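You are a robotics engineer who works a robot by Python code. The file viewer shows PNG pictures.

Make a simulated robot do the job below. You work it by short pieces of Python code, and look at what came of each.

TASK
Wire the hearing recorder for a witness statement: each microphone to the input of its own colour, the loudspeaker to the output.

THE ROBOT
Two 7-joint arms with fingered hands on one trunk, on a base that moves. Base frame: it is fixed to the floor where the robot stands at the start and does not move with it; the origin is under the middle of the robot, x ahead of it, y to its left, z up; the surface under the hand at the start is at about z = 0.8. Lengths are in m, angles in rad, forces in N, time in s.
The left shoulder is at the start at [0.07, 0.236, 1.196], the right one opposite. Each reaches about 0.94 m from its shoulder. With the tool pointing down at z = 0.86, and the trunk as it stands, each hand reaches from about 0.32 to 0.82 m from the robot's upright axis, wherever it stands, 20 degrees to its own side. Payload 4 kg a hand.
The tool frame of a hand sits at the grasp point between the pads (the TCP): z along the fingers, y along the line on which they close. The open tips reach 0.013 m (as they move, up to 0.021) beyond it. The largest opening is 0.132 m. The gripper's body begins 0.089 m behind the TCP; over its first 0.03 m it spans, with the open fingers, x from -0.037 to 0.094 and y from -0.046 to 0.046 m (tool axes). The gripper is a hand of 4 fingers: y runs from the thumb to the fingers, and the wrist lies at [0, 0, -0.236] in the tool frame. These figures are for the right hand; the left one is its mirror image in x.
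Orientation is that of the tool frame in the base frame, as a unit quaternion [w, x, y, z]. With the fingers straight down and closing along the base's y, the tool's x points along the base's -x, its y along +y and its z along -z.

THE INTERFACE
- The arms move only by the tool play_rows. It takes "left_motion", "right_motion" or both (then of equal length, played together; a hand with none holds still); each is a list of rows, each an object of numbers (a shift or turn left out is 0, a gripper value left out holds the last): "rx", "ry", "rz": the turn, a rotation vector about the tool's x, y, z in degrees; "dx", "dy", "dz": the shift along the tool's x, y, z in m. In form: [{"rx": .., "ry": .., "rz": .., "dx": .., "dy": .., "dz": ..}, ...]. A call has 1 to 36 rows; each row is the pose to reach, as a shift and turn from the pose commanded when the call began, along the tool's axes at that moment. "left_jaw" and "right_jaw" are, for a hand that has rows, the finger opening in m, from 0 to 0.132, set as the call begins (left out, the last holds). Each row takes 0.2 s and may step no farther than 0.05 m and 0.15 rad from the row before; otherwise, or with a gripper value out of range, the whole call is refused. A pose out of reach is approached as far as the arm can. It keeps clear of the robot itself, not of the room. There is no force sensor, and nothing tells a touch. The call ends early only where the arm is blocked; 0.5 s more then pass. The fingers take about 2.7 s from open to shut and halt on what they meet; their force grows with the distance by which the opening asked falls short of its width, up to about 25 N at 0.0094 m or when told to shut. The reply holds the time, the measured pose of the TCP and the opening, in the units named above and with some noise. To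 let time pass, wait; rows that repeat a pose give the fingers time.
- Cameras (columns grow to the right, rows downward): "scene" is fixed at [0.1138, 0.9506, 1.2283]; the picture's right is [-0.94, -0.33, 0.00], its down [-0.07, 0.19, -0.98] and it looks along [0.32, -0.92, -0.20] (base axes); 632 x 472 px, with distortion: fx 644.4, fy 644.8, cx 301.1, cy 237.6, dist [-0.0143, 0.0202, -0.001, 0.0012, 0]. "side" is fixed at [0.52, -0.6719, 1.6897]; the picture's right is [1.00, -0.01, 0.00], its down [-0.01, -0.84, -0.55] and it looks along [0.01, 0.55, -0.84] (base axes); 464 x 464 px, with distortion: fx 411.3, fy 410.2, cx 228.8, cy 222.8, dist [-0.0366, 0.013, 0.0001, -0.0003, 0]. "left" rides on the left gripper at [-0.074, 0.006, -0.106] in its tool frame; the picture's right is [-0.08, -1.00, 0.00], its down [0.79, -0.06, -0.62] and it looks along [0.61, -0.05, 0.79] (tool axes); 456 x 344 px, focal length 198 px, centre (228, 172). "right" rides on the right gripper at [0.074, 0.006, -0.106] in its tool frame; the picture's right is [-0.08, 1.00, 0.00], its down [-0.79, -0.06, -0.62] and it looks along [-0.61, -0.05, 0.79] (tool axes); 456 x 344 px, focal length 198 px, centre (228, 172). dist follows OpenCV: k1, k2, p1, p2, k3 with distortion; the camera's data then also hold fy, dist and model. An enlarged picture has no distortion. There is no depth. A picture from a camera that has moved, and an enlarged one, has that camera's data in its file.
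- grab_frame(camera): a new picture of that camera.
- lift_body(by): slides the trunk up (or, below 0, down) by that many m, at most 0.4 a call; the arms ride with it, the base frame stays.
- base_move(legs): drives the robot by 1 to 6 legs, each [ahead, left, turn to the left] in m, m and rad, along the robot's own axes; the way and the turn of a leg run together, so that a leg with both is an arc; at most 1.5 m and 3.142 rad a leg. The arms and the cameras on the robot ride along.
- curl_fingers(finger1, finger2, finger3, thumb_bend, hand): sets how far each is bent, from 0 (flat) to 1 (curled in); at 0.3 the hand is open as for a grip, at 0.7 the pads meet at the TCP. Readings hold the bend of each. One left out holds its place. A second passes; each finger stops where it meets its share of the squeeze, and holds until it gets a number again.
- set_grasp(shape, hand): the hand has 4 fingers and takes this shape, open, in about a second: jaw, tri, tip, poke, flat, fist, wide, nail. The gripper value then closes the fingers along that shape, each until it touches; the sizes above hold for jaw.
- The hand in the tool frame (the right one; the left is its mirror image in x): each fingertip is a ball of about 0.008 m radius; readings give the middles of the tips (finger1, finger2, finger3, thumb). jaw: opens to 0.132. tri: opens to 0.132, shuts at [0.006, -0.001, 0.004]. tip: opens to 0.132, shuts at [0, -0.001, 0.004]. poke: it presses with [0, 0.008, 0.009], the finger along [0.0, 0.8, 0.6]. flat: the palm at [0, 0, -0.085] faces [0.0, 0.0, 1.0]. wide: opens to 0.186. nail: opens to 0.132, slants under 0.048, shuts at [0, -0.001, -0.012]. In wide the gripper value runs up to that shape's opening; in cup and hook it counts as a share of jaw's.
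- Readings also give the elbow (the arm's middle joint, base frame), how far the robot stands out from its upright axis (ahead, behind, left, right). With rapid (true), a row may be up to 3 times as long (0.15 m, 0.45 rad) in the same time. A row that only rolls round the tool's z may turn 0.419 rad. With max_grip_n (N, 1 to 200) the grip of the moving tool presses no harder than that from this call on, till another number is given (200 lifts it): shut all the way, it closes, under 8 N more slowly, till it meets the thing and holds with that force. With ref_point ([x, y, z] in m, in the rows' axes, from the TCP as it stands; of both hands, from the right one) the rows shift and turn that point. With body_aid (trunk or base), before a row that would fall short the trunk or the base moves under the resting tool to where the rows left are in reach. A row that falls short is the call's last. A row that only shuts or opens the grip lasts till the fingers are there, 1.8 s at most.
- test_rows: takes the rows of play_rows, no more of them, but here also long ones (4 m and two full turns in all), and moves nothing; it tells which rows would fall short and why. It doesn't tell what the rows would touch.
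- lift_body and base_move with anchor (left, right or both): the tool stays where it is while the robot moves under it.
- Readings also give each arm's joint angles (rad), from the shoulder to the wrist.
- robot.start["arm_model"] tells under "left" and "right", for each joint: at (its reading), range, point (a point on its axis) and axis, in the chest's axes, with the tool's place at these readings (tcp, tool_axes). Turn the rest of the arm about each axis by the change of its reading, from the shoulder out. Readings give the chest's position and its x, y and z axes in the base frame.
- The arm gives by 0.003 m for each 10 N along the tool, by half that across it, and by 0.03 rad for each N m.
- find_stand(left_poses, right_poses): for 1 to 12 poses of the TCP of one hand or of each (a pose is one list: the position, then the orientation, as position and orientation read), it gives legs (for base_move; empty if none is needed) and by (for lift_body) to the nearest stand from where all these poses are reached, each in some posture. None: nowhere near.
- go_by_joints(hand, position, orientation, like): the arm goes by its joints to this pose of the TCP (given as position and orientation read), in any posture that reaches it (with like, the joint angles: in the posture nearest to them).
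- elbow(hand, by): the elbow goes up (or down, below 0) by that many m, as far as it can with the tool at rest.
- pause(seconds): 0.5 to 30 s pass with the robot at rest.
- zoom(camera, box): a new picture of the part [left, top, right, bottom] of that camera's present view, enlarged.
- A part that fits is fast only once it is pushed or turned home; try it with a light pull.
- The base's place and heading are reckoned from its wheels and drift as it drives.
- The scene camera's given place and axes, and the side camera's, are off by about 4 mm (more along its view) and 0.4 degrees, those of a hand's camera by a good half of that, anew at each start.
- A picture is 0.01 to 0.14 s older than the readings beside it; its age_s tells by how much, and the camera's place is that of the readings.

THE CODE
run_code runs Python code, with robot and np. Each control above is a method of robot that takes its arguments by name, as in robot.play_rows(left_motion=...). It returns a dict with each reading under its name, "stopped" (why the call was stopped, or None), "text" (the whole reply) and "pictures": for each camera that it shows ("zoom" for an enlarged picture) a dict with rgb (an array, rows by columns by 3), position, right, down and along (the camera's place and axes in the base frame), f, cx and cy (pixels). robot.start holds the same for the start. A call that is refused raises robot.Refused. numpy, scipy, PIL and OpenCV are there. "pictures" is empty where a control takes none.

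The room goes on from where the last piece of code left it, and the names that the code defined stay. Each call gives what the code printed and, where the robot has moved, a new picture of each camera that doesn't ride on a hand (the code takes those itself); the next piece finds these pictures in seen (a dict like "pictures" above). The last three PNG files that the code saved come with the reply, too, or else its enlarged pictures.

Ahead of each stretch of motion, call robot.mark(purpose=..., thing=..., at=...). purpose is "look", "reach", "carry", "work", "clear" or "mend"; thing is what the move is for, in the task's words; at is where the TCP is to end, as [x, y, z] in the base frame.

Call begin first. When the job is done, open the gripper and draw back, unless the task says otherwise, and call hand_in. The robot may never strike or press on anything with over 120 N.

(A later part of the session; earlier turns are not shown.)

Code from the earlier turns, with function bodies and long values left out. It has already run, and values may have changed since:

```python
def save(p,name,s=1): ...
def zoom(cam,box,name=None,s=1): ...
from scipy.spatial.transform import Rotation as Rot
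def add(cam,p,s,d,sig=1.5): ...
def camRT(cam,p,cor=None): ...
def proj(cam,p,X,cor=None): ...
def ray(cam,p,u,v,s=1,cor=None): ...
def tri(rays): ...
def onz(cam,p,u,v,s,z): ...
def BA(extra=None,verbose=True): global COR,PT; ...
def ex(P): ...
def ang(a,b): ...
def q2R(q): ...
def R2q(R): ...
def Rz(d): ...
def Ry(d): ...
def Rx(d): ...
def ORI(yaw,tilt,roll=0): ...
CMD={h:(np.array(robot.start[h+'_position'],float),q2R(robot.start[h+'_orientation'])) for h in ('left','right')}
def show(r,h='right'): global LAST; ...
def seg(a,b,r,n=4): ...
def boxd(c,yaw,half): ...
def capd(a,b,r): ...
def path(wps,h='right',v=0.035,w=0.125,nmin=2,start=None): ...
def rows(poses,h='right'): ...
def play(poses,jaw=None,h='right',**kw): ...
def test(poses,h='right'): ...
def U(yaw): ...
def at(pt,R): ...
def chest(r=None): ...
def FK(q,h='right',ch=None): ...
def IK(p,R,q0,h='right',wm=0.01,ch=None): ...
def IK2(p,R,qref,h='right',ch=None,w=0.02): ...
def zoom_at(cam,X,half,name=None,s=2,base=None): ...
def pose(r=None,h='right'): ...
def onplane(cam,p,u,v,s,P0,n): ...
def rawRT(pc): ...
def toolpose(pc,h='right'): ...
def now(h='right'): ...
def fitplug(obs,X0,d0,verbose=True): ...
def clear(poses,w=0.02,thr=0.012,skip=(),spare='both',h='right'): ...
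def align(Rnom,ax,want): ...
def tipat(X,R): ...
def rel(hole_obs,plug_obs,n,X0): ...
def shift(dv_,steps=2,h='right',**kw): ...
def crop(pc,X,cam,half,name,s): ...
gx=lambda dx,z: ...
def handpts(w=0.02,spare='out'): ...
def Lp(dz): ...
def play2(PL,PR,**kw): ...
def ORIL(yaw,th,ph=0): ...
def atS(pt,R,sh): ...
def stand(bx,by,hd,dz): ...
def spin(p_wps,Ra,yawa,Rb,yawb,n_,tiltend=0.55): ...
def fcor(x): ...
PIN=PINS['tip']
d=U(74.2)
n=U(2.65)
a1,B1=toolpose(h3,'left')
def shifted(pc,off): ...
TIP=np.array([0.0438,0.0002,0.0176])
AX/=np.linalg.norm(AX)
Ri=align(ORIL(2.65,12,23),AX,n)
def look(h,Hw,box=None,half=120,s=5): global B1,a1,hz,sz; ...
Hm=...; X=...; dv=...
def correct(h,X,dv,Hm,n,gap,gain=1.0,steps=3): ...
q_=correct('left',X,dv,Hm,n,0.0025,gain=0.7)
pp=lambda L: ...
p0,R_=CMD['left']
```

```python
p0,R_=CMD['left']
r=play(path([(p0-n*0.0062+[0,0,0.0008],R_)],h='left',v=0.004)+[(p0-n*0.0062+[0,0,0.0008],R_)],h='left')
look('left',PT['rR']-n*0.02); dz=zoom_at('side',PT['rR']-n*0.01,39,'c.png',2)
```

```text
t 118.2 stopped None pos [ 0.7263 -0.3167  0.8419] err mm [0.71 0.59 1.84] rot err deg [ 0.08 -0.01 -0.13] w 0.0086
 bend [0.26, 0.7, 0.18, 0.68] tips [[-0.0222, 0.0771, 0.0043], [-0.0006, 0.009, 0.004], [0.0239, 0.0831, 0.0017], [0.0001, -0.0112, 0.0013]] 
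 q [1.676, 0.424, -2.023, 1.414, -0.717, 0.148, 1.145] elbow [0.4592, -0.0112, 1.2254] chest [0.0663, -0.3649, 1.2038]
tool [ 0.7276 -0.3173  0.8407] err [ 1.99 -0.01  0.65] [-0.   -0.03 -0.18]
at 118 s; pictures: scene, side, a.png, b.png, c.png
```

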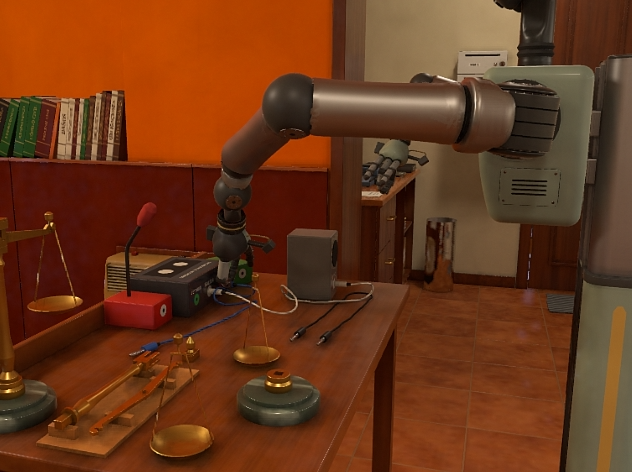

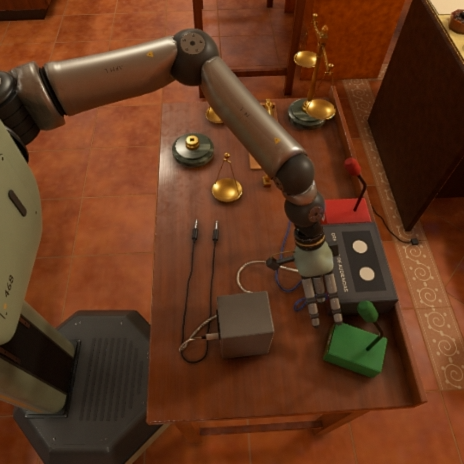

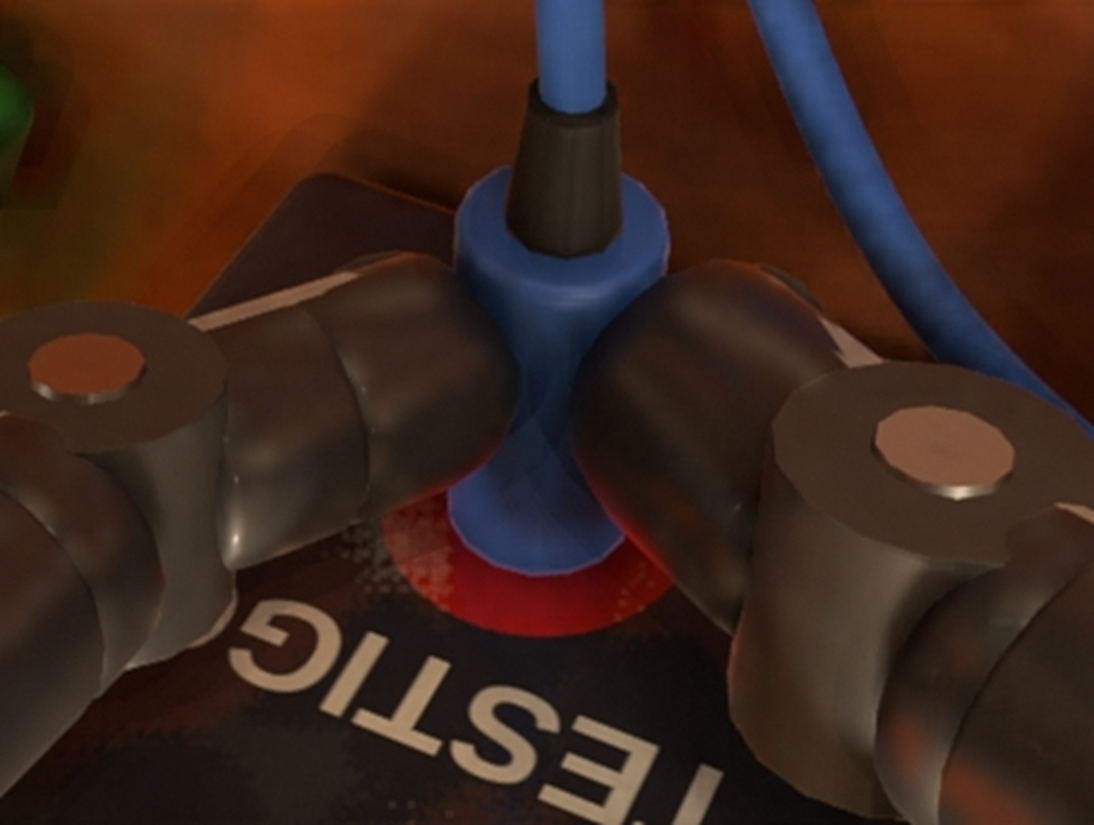

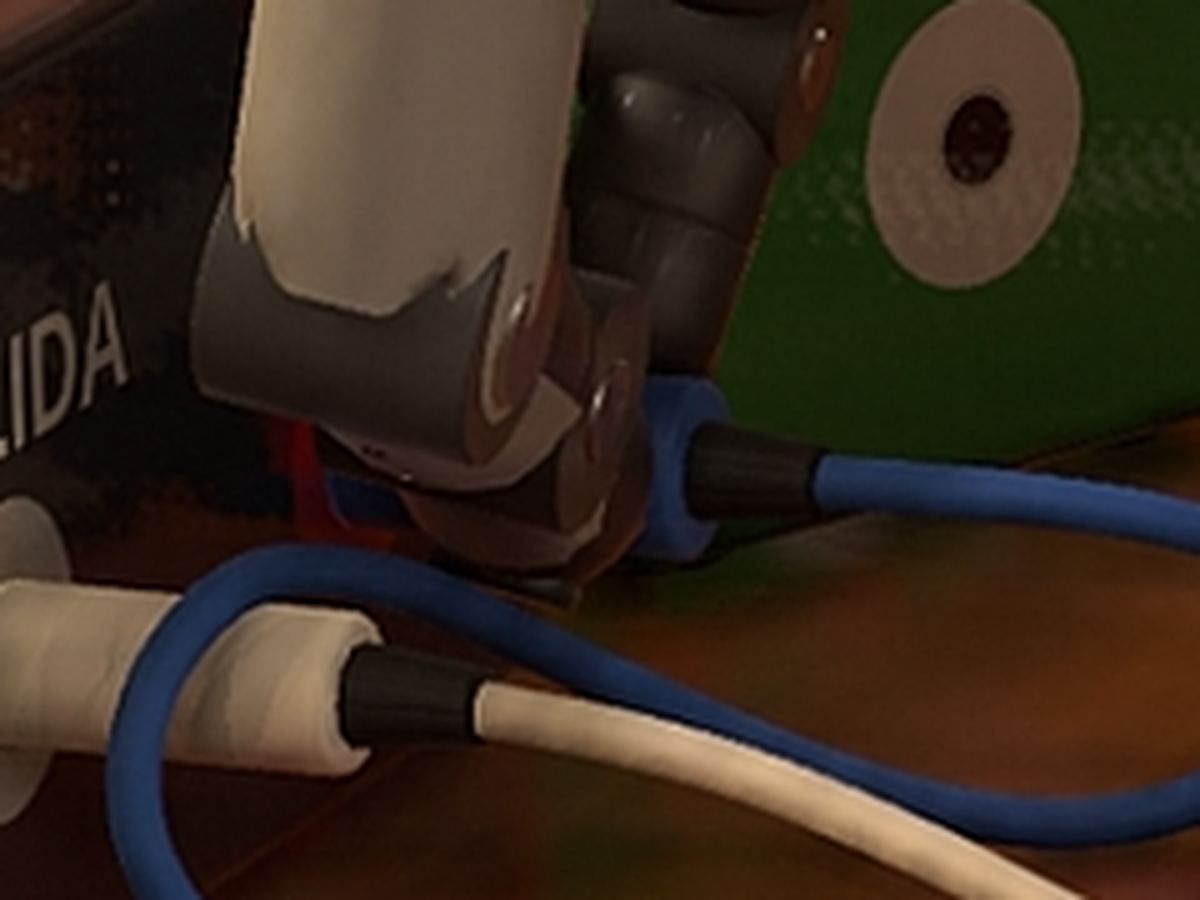

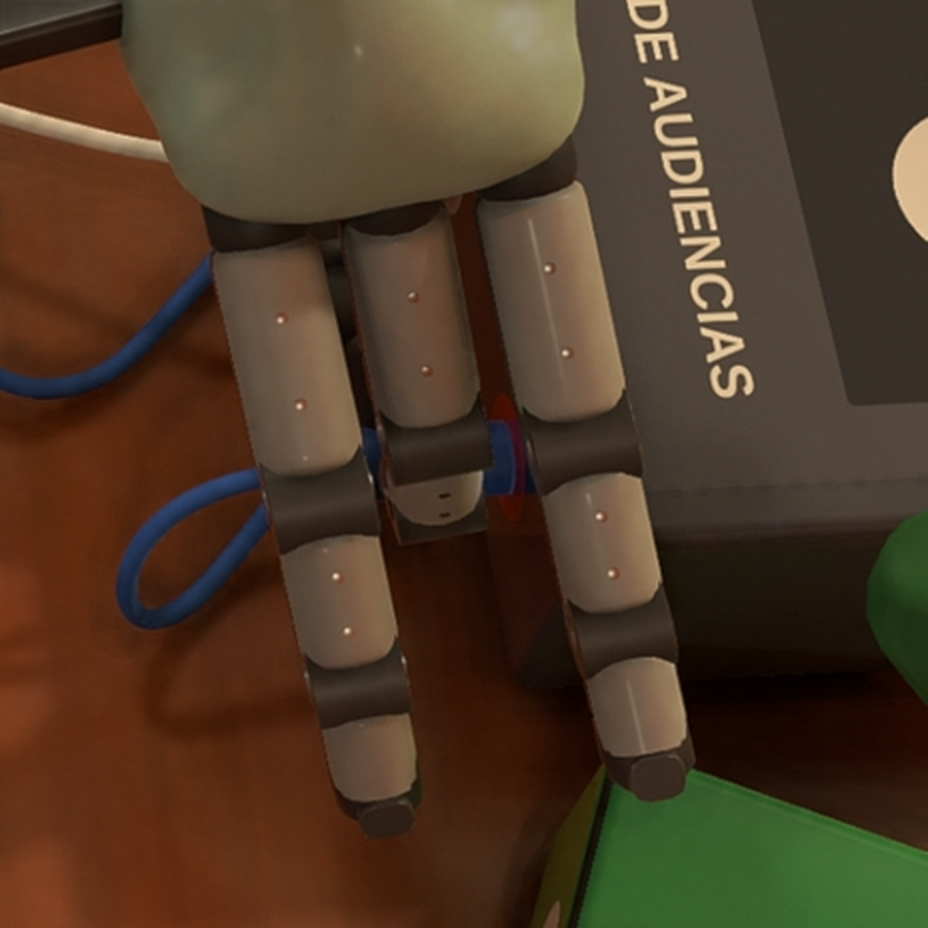

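```python
X=PT['bNt']-d*0.035
sN=crop(zoom_at('scene',X,53),X,'scene',200,'b.png',3); dN=zoom_at('side',np.array([0.70,-0.1,0.81]),90,'c.png',2)
for L in (0,0.0283,0.0574): print((proj('scene',sN,PT['bNt']-d*L)*3).round(0),(proj('side',dN,PT['bNt']-d*L)*2).round(0))
sw=zoom('scene',[140,250,340,400],'a.png',1.8)
```

```text
[322. 562.] [485. 208.]
[550. 473.] [475. 247.]
[775. 384.] [466. 288.]
at 118 s; pictures: b.png, c.png, a.png
```

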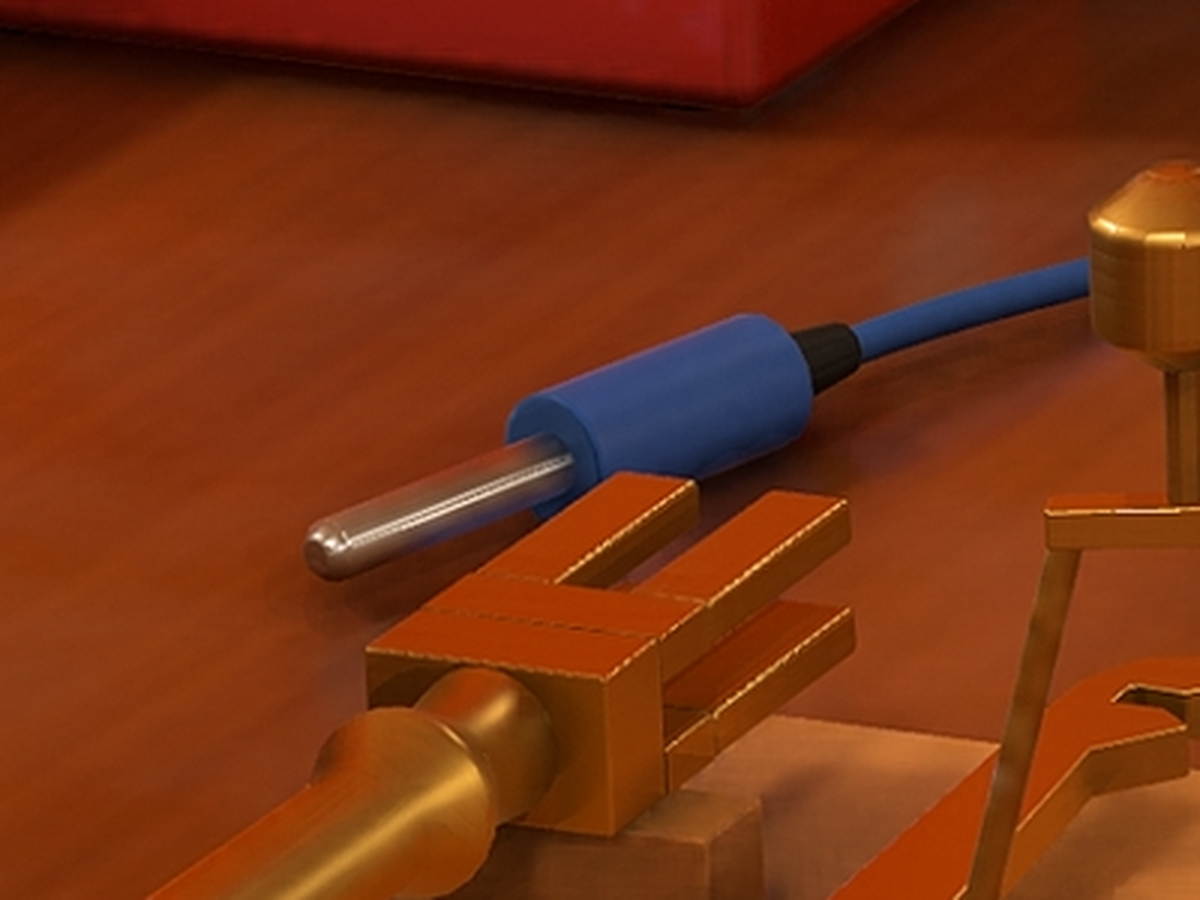

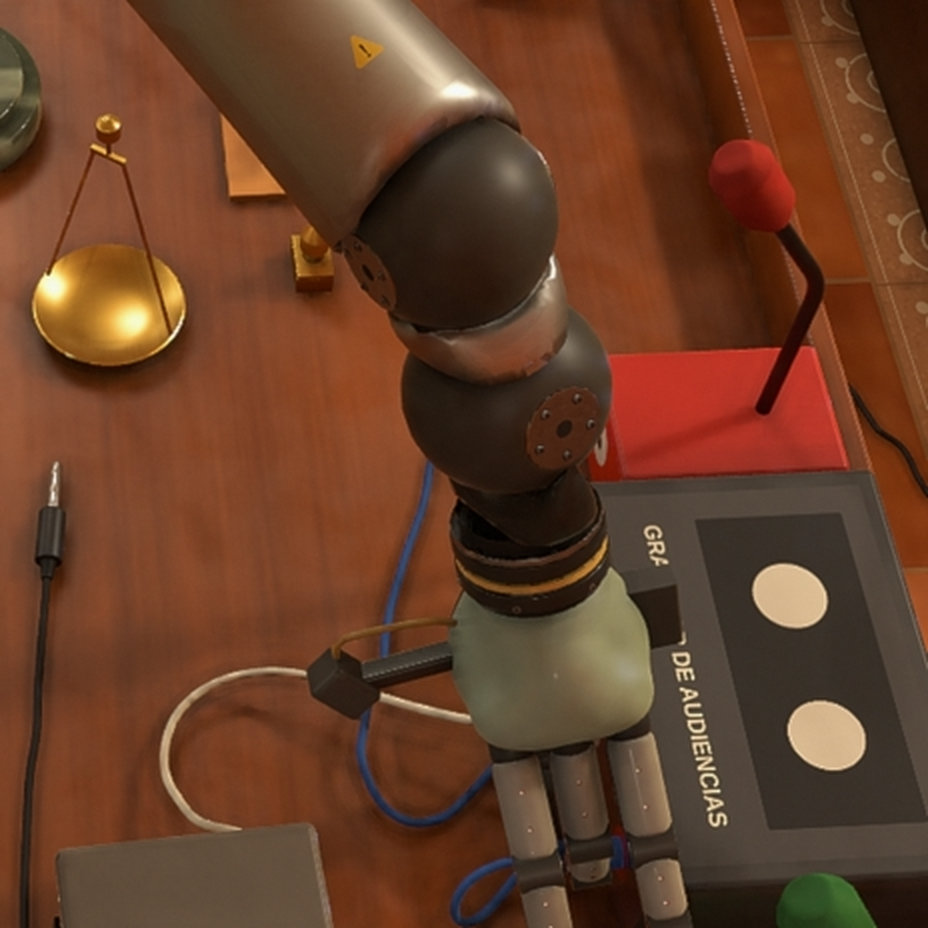

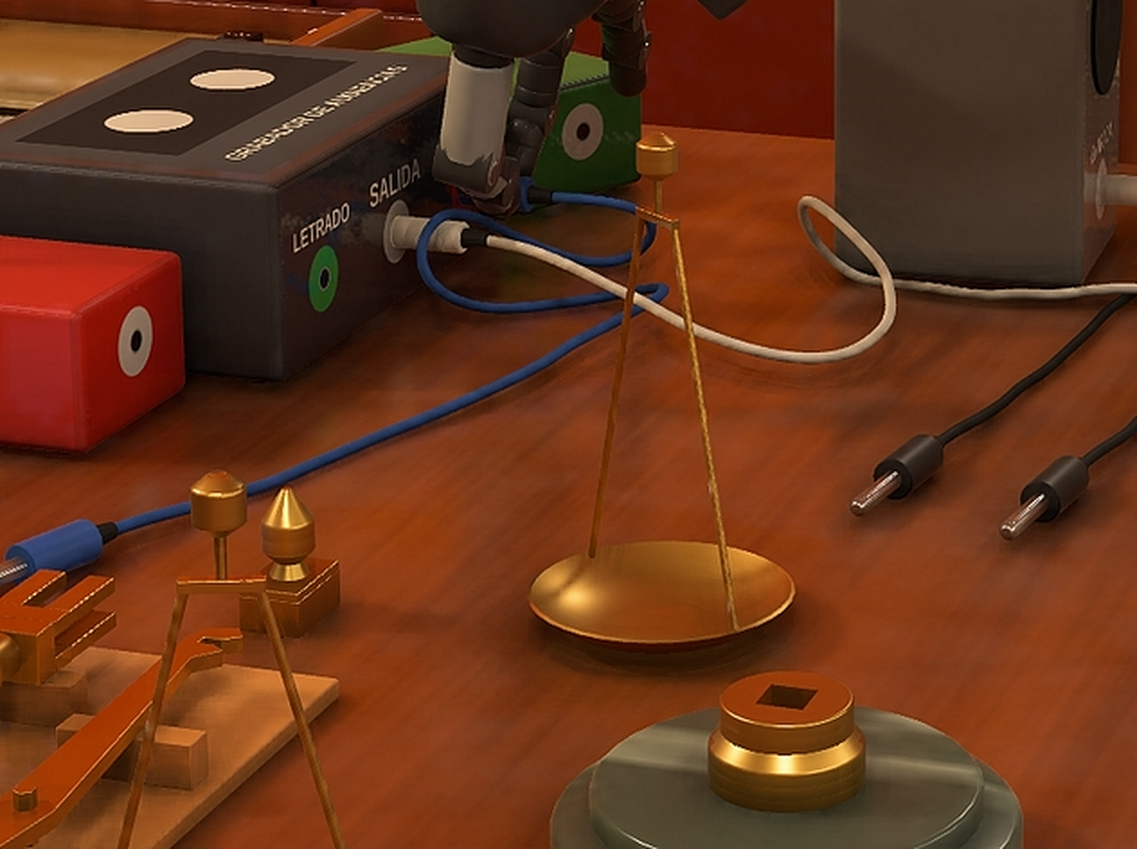

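```python
OFFL=np.array([0.003,-0.0033,0.0])
dN_=(PT['bNt']-PT['bNb']); dN_[2]=0; dN_/=np.linalg.norm(dN_); yN=np.degrees(np.arctan2(dN_[1],dN_[0])); print(yN)
gN=PT['bNt']-dN_*(0.0283+0.0205)+OFFL
RgN=ORIL(yN,18,-1.5); pgN=atS(gN+[0,0,0.004],RgN,'tip'); hovN=(pgN[0]+[0,0,0.02],RgN)
p0,R_=CMD['left']; pa=p0+n*0.0015
upv=-R_[:,2]*0.5+np.array([0,0,0.5]); upv/=np.linalg.norm(upv)
P0=[(pa,R_)]*2
W=[(pa+upv*0.03-n*0.004,R_),(np.array([0.695,-0.25,0.915]),ORIL(10,13,15)),(np.array([0.68,-0.10,0.92]),ORIL(40,15,5)),(hovN[0]+[-0.004,-0.012,0.04],ORIL(70,18,-1)),hovN]
P=path(W,h='left',v=0.04,w=0.125,start=P0[-1])
print(len(P),clear(P0+P,w=0.026,thr=0.02,h='left')); print(clear([pgN],w=0.026,thr=0.02,h='left')); test(P0+P,'left')
nR=U(2.5)
TIPs,AXs=TIP.copy(),AX.copy()
AX=RgN.T@dN_; TIP=RgN.T@(gN+dN_*(0.0283+0.0205)-pgN[0])
for roll in (36,40,44,48):
    Ri=align(ORIL(2.5,18,roll),AX,nR)
    print(roll,'pre',clear([tipat(PT['mR']-nR*0.012,Ri)],w=0.008,thr=0.012,h='left'),'\n    in',clear([tipat(PT['mR']+nR*0.0283,Ri)],w=0.008,thr=0.012,h='left'),'\n    in+7',clear([tipat(PT['mR']+nR*0.0353,Ri)],w=0.024,thr=0.012,h='left',skip=('rm',)))
```

```text
74.01809582557735
14 {('f2', 'rec'): (0.0081, 0), ('th', 'table'): (0.0183, 0), ('th', 'rec'): (0.0066, 0), ('th', 'wplug'): (0.0059, 0), ('f1', 'table'): (0.015, 15), ('f1', 'rm'): (0.011, 14), ('f3', 'rec'): (0.0164, 0), ('f3', 'gm'): (0.0122, 0)}
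{('f2', 'table'): (0.0003, 0), ('th', 'table'): (0.0023, 0), ('th', 'finial'): (0.0187, 0), ('f1', 'table'): (-0.005, 0), ('f1', 'rm'): (0.0133, 0), ('f3', 'table'): (0.0095, 0)}
every row is in reach
left fingertips at the last pose, as now bent (base frame): [[0.788, -0.025, 0.823], [0.728, 0.015, 0.832], [0.806, 0.015, 0.839], [0.708, 0.02, 0.834]]
36 pre {('f3', 'rec'): (0.0068, 0)} 
    in {('f2', 'rm'): (0.0118, 0), ('th', 'rm'): (0.011, 0), ('f1', 'rec'): (0.0051, 0), ('f3', 'rec'): (0.004, 0)} 
    in+7 {('f1', 'rec'): (-0.0019, 0), ('f3', 'rec'): (0.004, 0)}
40 pre {('f3', 'rec'): (0.0101, 0)} 
    in {('f2', 'rm'): (0.0118, 0), ('th', 'rm'): (0.011, 0), ('f1', 'rec'): (0.0059, 0), ('f3', 'rec'): (0.0079, 0)} 
    in+7 {('th', 'table'): (0.0119, 0), ('f1', 'rec'): (-0.0003, 0), ('f3', 'rec'): (0.0079, 0)}
44 pre {} 
    in {('f2', 'rm'): (0.0118, 0), ('th', 'rm'): (0.011, 0), ('f1', 'rec'): (0.0079, 0), ('f3', 'rec'): (0.0116, 0)} 
    in+7 {('th', 'table'): (0.0106, 0), ('f1', 'rec'): (0.0029, 0), ('f3', 'rec'): (0.0116, 0)}
48 pre {} 
    in {('f2', 'rm'): (0.0118, 0), ('th', 'rm'): (0.011, 0), ('f1', 'rec'): (0.0105, 0)} 
    in+7 {('th', 'table'): (0.0093, 0), ('f1', 'rec'): (0.0065, 0)}
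at 118 s; pictures: scene, side
```

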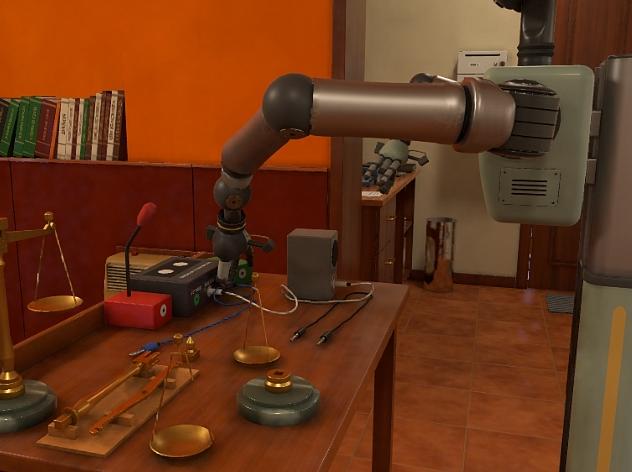

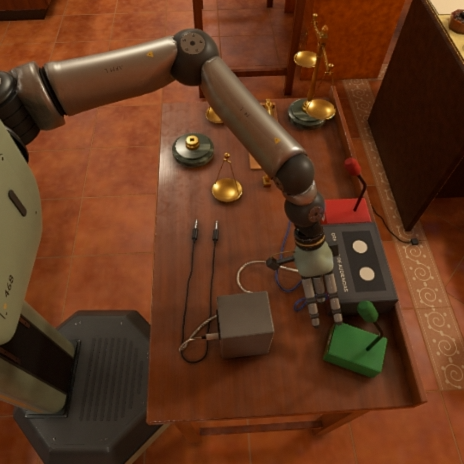

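```python
for tilt in (10,13,16):
    Rg_=ORIL(yN,tilt,-1.5); pg_=atS(gN+[0,0,0.004],Rg_,'tip')
    AX=Rg_.T@dN_; TIP=Rg_.T@(gN+dN_*(0.0283+0.0205)-pg_[0])
    print('tilt',tilt,clear([pg_],w=0.026,thr=0.012,h='left'))
    for roll in (42,46):
        Ri=align(ORIL(2.5,tilt,roll),AX,nR)
        print('  ',roll,'in',clear([tipat(PT['mR']+nR*0.0283,Ri)],w=0.008,thr=0.012,h='left'),'\n    in+7',clear([tipat(PT['mR']+nR*0.0353,Ri)],w=0.024,thr=0.012,h='left',skip=('rm',)))
    Ri=align(ORIL(2.5,tilt,44),AX,nR)
    test([(pg_[0]+[0,0,0.08],Rg_),pg_,(pg_[0]+[0,0,0.08],Rg_),tipat(PT['mR']+OFFL-nR*0.012,Ri),tipat(PT['mR']+OFFL+nR*0.042,Ri)],'left')
```

```text
tilt 10 {('f2', 'table'): (0.0, 0), ('th', 'table'): (0.0023, 0), ('f1', 'table'): (-0.0018, 0), ('f3', 'table'): (0.0064, 0)}
   42 in {('f2', 'rm'): (0.0119, 0), ('th', 'rm'): (0.0109, 0), ('f1', 'rec'): (0.0086, 0), ('f3', 'rec'): (0.0074, 0)} 
    in+7 {('th', 'table'): (0.0113, 0), ('f1', 'rec'): (0.0035, 0), ('f3', 'rec'): (0.0074, 0)}
   46 in {('f2', 'rm'): (0.0119, 0), ('th', 'rm'): (0.0109, 0), ('f1', 'rec'): (0.0111, 0), ('f3', 'rec'): (0.0111, 0)} 
    in+7 {('th', 'table'): (0.01, 0), ('f1', 'rec'): (0.007, 0), ('f3', 'rec'): (0.0111, 0)}
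every row is in reach
left fingertips at the last pose, as now bent (base frame): [[0.74, -0.163, 0.888], [0.761, -0.109, 0.843], [0.785, -0.158, 0.899], [0.76, -0.094, 0.83]]
tilt 13 {('f2', 'table'): (0.0001, 0), ('th', 'table'): (0.0023, 0), ('f1', 'table'): (-0.003, 0), ('f3', 'table'): (0.0076, 0)}
   42 in {('f2', 'rm'): (0.0118, 0), ('th', 'rm'): (0.0109, 0), ('f1', 'rec'): (0.0079, 0), ('f3', 'rec'): (0.0083, 0)} 
    in+7 {('th', 'table'): (0.0113, 0), ('f1', 'rec'): (0.0027, 0), ('f3', 'rec'): (0.0083, 0)}
   46 in {('f2', 'rm'): (0.0118, 0), ('th', 'rm'): (0.0109, 0), ('f1', 'rec'): (0.0104, 0), ('f3', 'rec'): (0.012, 0)} 
    in+7 {('th', 'table'): (0.01, 0), ('f1', 'rec'): (0.0061, 0), ('f3', 'rec'): (0.012, 0)}
every row is in reach
left fingertips at the last pose, as now bent (base frame): [[0.74, -0.164, 0.887], [0.761, -0.109, 0.843], [0.785, -0.157, 0.9], [0.76, -0.094, 0.83]]
tilt 16 {('f2', 'table'): (0.0002, 0), ('th', 'table'): (0.0023, 0), ('f1', 'table'): (-0.0042, 0), ('f3', 'table'): (0.0087, 0)}
   42 in {('f2', 'rm'): (0.0118, 0), ('th', 'rm'): (0.011, 0), ('f1', 'rec'): (0.0073, 0), ('f3', 'rec'): (0.0092, 0)} 
    in+7 {('th', 'table'): (0.0112, 0), ('f1', 'rec'): (0.0018, 0), ('f3', 'rec'): (0.0092, 0)}
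   46 in {('f2', 'rm'): (0.0118, 0), ('th', 'rm'): (0.011, 0), ('f1', 'rec'): (0.0097, 0)} 
    in+7 {('th', 'table'): (0.01, 0), ('f1', 'rec'): (0.0053, 0)}
every row is in reach
left fingertips at the last pose, as now bent (base frame): [[0.741, -0.164, 0.886], [0.761, -0.109, 0.843], [0.784, -0.157, 0.901], [0.759, -0.094, 0.83]]
at 118 s; pictures: scene, side
```

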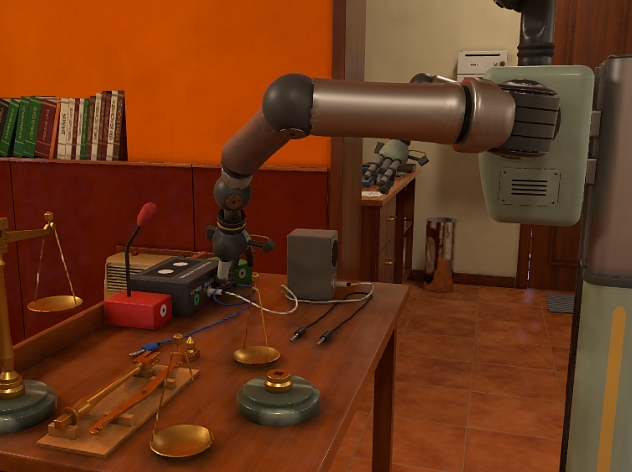

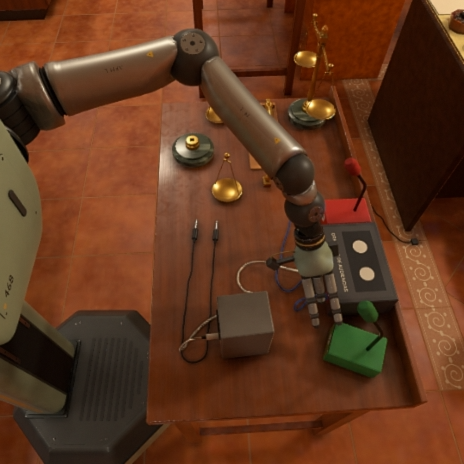

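```python
RgN=ORIL(yN,12,-1.5); pgN=atS(gN+[0,0,0.004],RgN,'tip'); hovN=(pgN[0]+[0,0,0.016],RgN)
W=[(pa+upv*0.03-n*0.004,R_),(np.array([0.695,-0.25,0.915]),ORIL(10,12,15)),(np.array([0.68,-0.10,0.92]),ORIL(40,12,5)),(hovN[0]+[-0.004,-0.010,0.045],ORIL(70,12,-1)),hovN]
P=path(W,h='left',v=0.04,w=0.125,start=P0[-1]); print(clear(P0+P,w=0.026,thr=0.012,h='left'))
robot.mark(purpose='clear',thing="blue lead's plug in the recorder's red input",at=[float(x) for x in P[2][0]])
r=play(P0+P[:3],jaw=0.026,h='left')
robot.mark(purpose='reach',thing='other plug of the blue lead',at=[float(x) for x in pgN[0]])
r=play(P[3:],h='left')
look('left',gN-OFFL,box=[171,110,281,193],half=200,s=3)
dz=zoom_at('side',np.array([0.70,-0.28,0.82]),60,'c.png',2)
```

```text
{('f2', 'rec'): (0.0081, 0), ('th', 'rec'): (0.0066, 0), ('th', 'wplug'): (0.0059, 0)}
t 120.4 stopped None pos [ 0.6965 -0.2631  0.9133] err mm [-1.34 -0.87  1.12] rot err deg [-0.02 -0.18 -0.37] w 0.0246
 bend [0.02, 0.62, 0.02, 0.63] tips [[-0.0227, 0.1013, -0.0095], [-0.0001, 0.0209, 0.0052], [0.0232, 0.1007, -0.0101], [-0.0001, -0.0216, 0.0043]] 
 q [1.85, 0.534, -2.0, 1.623, -0.929, 0.108, 1.297] elbow [0.4354, 0.0204, 1.2822] chest [0.0634, -0.3639, 1.2073]
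t 123.2 stopped None pos [0.7178 0.0161 0.8333] err mm [-1.61 -0.03  2.44] rot err deg [ 0.1   0.04 -0.3 ] w 0.0246
 bend [0.02, 0.62, 0.02, 0.63] tips [[-0.0232, 0.1011, -0.0116], [-0.0001, 0.0209, 0.0052], [0.0232, 0.1007, -0.0101], [-0.0001, -0.0216, 0.0043]] 
 q [1.717, 0.52, -2.178, 1.061, -1.237, 0.169, 1.841] elbow [0.4449, 0.0206, 1.2343] chest [0.0645, -0.3646, 1.2059]
tool [0.7182 0.0163 0.8329] err [-1.21  0.12  2.08] [ 0.   -0.04 -0.38]
at 123 s; pictures: scene, side, a.png, b.png, c.png
```

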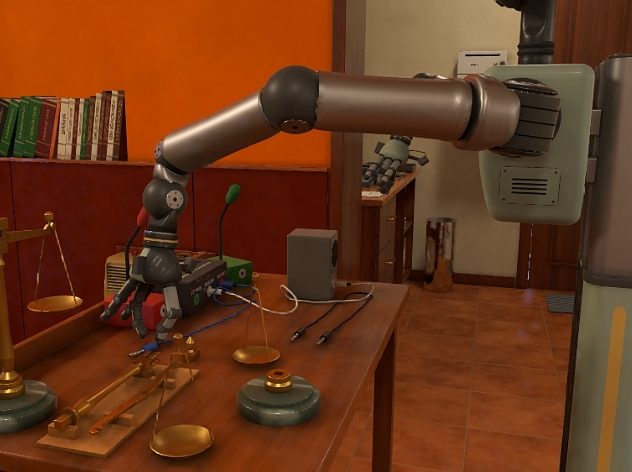

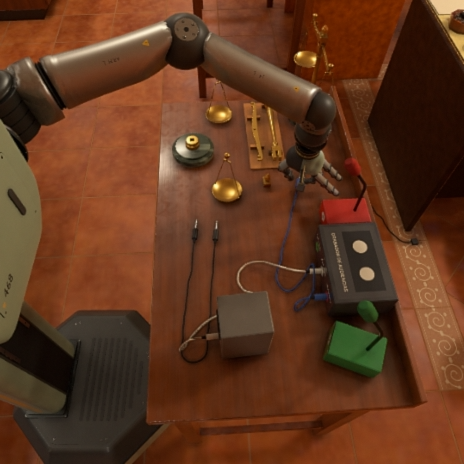

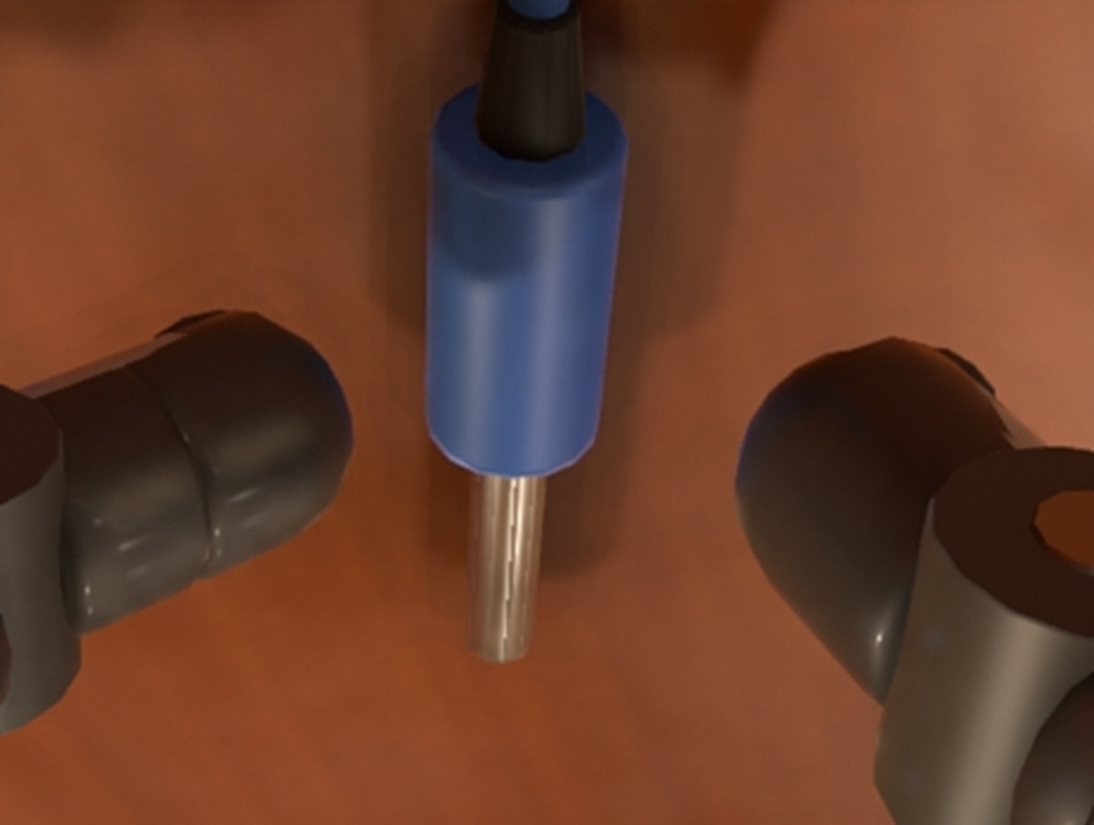

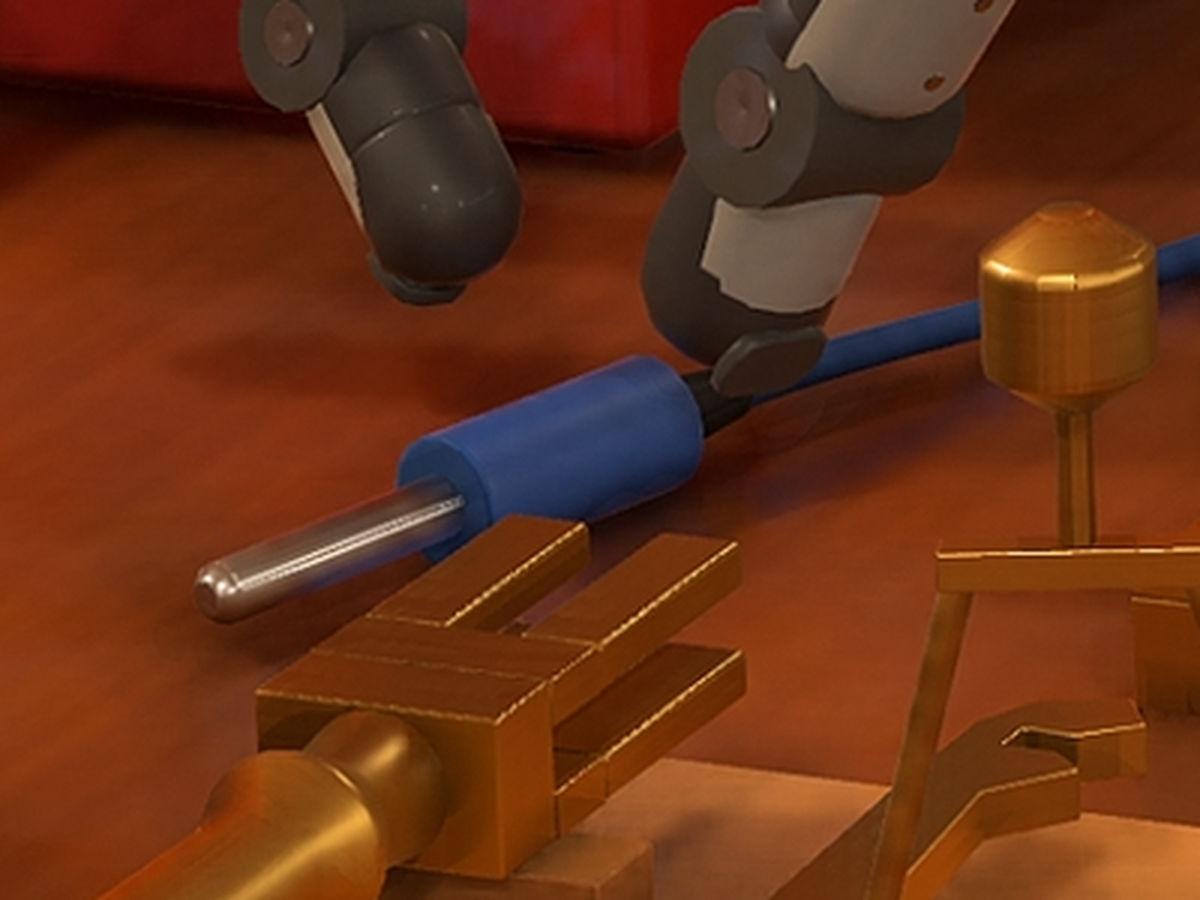

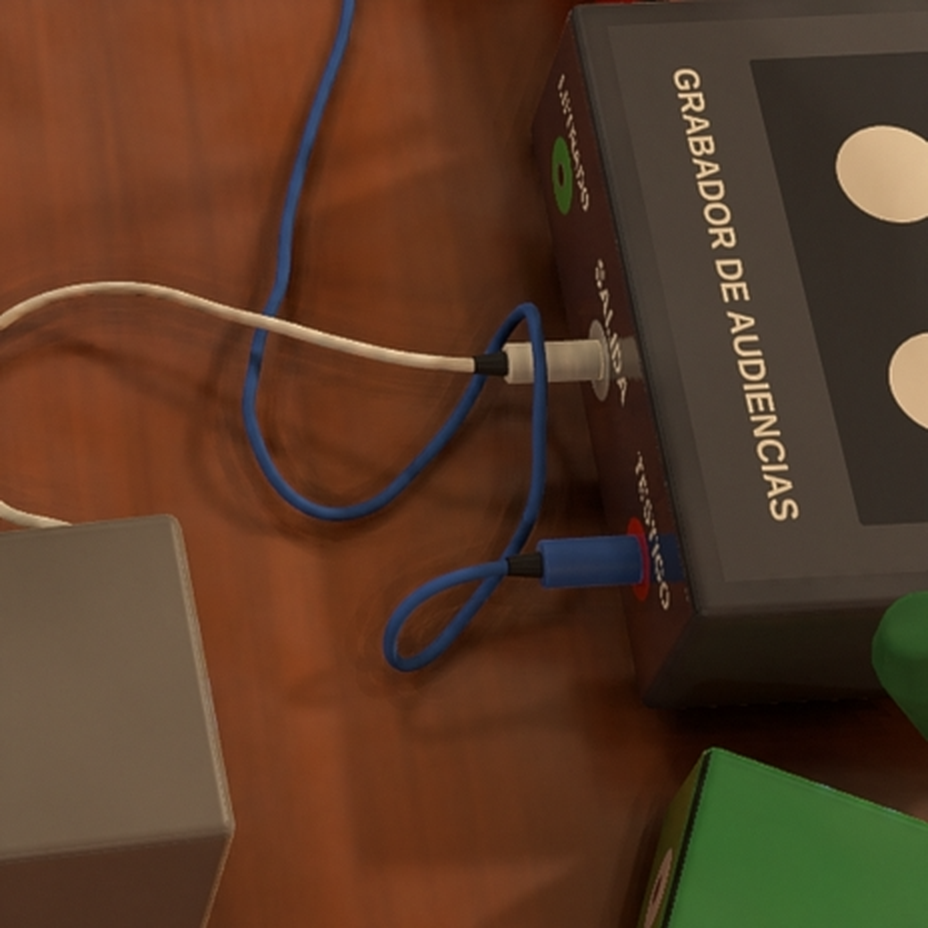

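```python
def locate(h,pts,dirn,z=0.8069):
    sd_=np.array([dirn[1],-dirn[0],0]); out={}
    for nm,(u,v) in pts.items():
        Y=onz(h,hz,u,v,2.4,z); e=Y-(a1+B1@PIN); out[nm]=(e@dirn,e@sd_); print('  ',nm,Y.round(4),'along',round(e@dirn*1e3,1),'right',round(e@sd_*1e3,1))
    return out,sd_
o,sdN=locate('left',dict(rear=(530,140),front=(512,420),tip=(498,642)),dN_)
dxy=sdN*((o['rear'][1]*2+o['front'][1])/3-0.0003)+dN_*(o['front'][0]-0.019)
tg=CMD['left'][0]+dxy; tg[2]=0.8115-0.0008; print(dxy,tg)
P=path([(np.r_[tg[:2],0.821],RgN),(tg,RgN)],h='left',v=0.007); print(len(P))
r=play(P,h='left')
look('left',gN-OFFL,box=[171,110,281,193],half=200,s=3)
```

```text
rear [0.7178 0.0067 0.8069] along -10.2 right 2.8
   front [0.7252 0.0328 0.8069] along 17.0 right 2.8
   tip [0.7329 0.0599 0.8069] along 45.1 right 2.7
[ 0.0018 -0.0027  0.    ] [0.7212 0.0135 0.8107]
4
t 124.2 stopped None pos [0.7211 0.0132 0.8153] err mm [-0.15 -0.28  4.6 ] rot err deg [ 0.22 -0.3  -0.33] w 0.0247
 bend [0.02, 0.63, 0.02, 0.63] tips [[-0.0232, 0.1011, -0.0116], [0.0001, 0.02, 0.0048], [0.0232, 0.1007, -0.0101], [-0.0001, -0.0216, 0.0043]] 
 q [1.676, 0.503, -2.176, 1.023, -1.211, 0.161, 1.838] elbow [0.4495, 0.0148, 1.2222] chest [0.0644, -0.365, 1.206]
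tool [0.7215 0.0138 0.8148] err [0.29 0.36 4.08] [ 0.06 -0.2  -0.37]
at 124 s; pictures: scene, side, a.png, b.png
```

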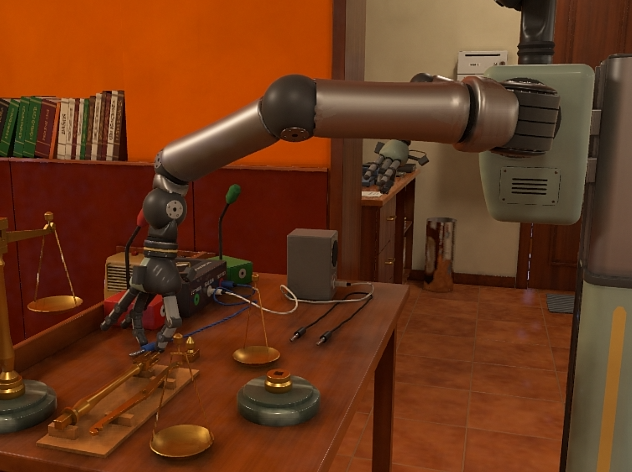

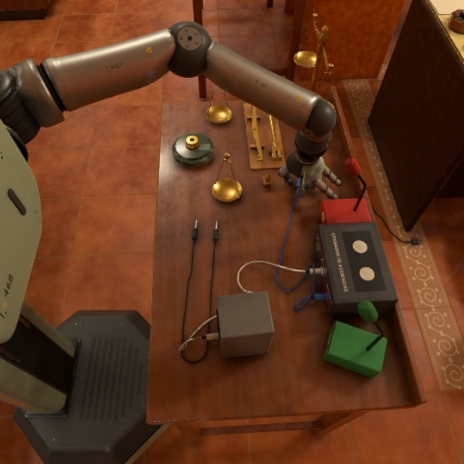

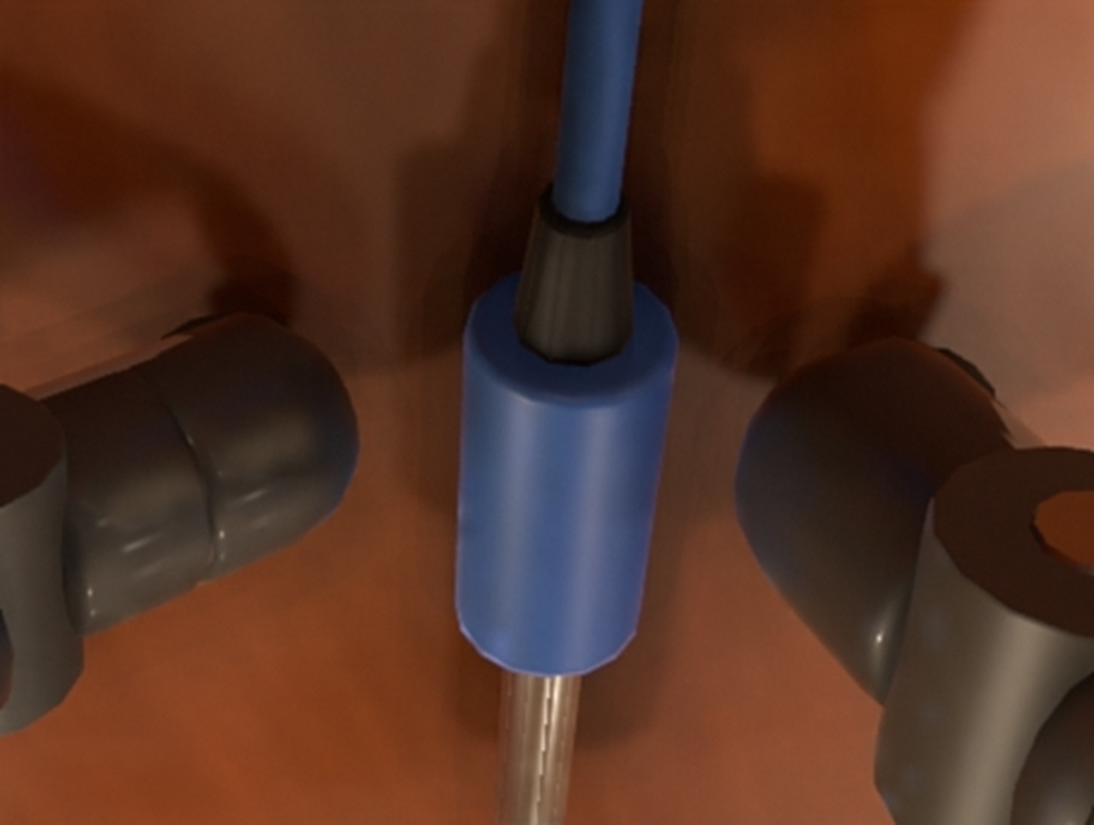

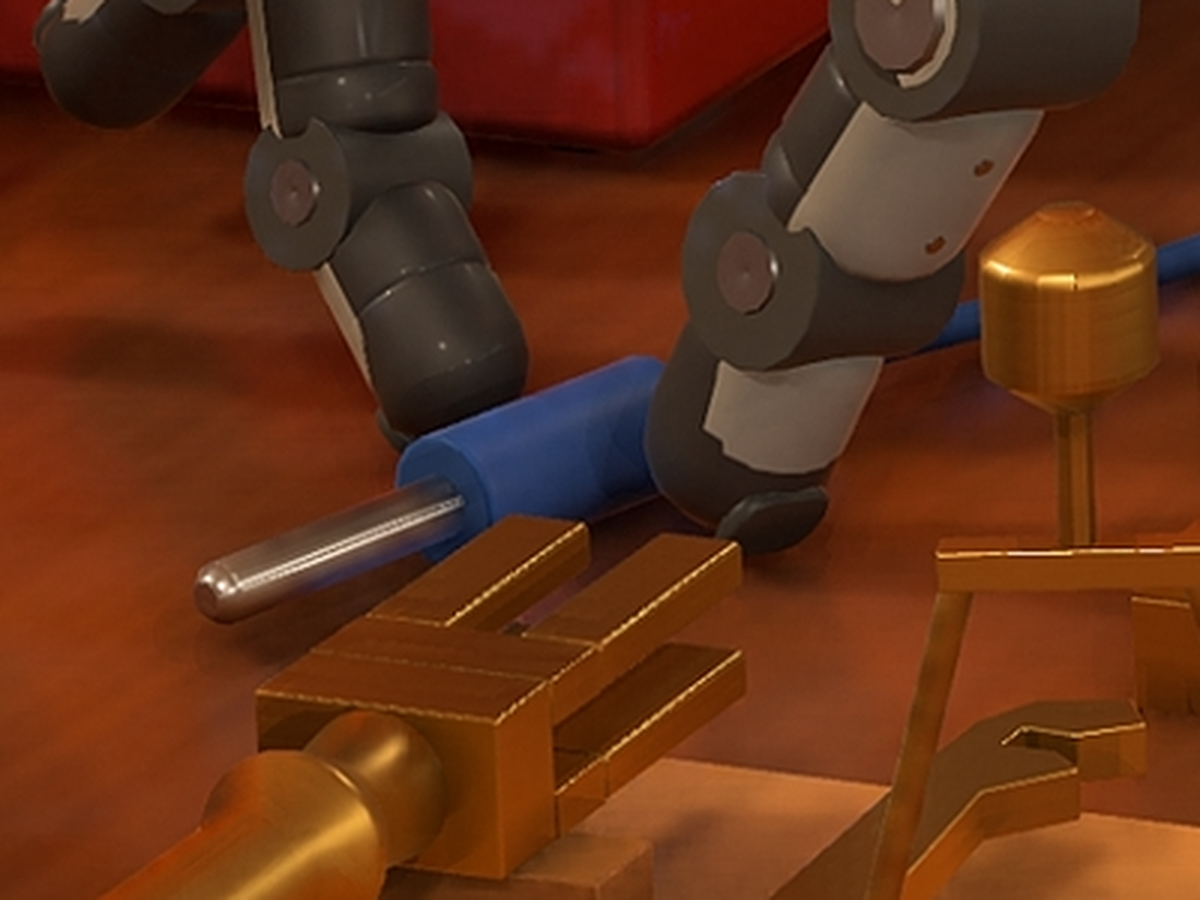

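```python
r=play([(tg,RgN)]*5,jaw=0.0,h='left',max_grip_n=18)
w0=r['left_width']
if w0>0.005:
    robot.mark(purpose='carry',thing="blue lead's other plug to the red microphone",at=[0.705,-0.105,0.838])
    P1=path([(tg+[0,0,0.012],RgN),(tg+[-0.004,-0.004,0.036],RgN)],h='left',v=0.012)
    r=play(P1,h='left')
look('left',gN-OFFL+[0,0,0.032],half=160,s=3.75)
```

```text
t 125.7 stopped None pos [0.7207 0.013  0.8151] err mm [-0.55 -0.48  4.4 ] rot err deg [ 0.08  0.03 -0.12] w 0.009
 bend [0.1, 0.68, 0.13, 0.68] tips [[-0.0225, 0.0933, -0.004], [-0.0001, 0.0119, 0.004], [0.023, 0.0901, -0.002], [0.0003, -0.0122, 0.0033]] 
 q [1.676, 0.501, -2.176, 1.023, -1.211, 0.162, 1.838] elbow [0.4453, 0.0172, 1.2198] chest [0.0642, -0.3651, 1.2059]
t 128.0 stopped None pos [0.7165 0.0104 0.8478] err mm [-0.75  0.92  1.1 ] rot err deg [ 0.19  0.11 -0.29] w 0.0084
 bend [0.26, 0.69, 0.24, 0.68] tips [[-0.0229, 0.0776, 0.0035], [-0.0005, 0.0112, 0.0038], [0.0234, 0.0798, 0.003], [0.0, -0.0101, 0.0035]] 
 q [1.738, 0.531, -2.15, 1.089, -1.276, 0.155, 1.848] elbow [0.4427, 0.0268, 1.2401] chest [0.0648, -0.3646, 1.2059]
tool [0.7179 0.0107 0.8466] err [ 0.61  1.18 -0.12] [ 0.01 -0.11 -0.41]
at 128 s; pictures: scene, side, a.png, b.png
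```

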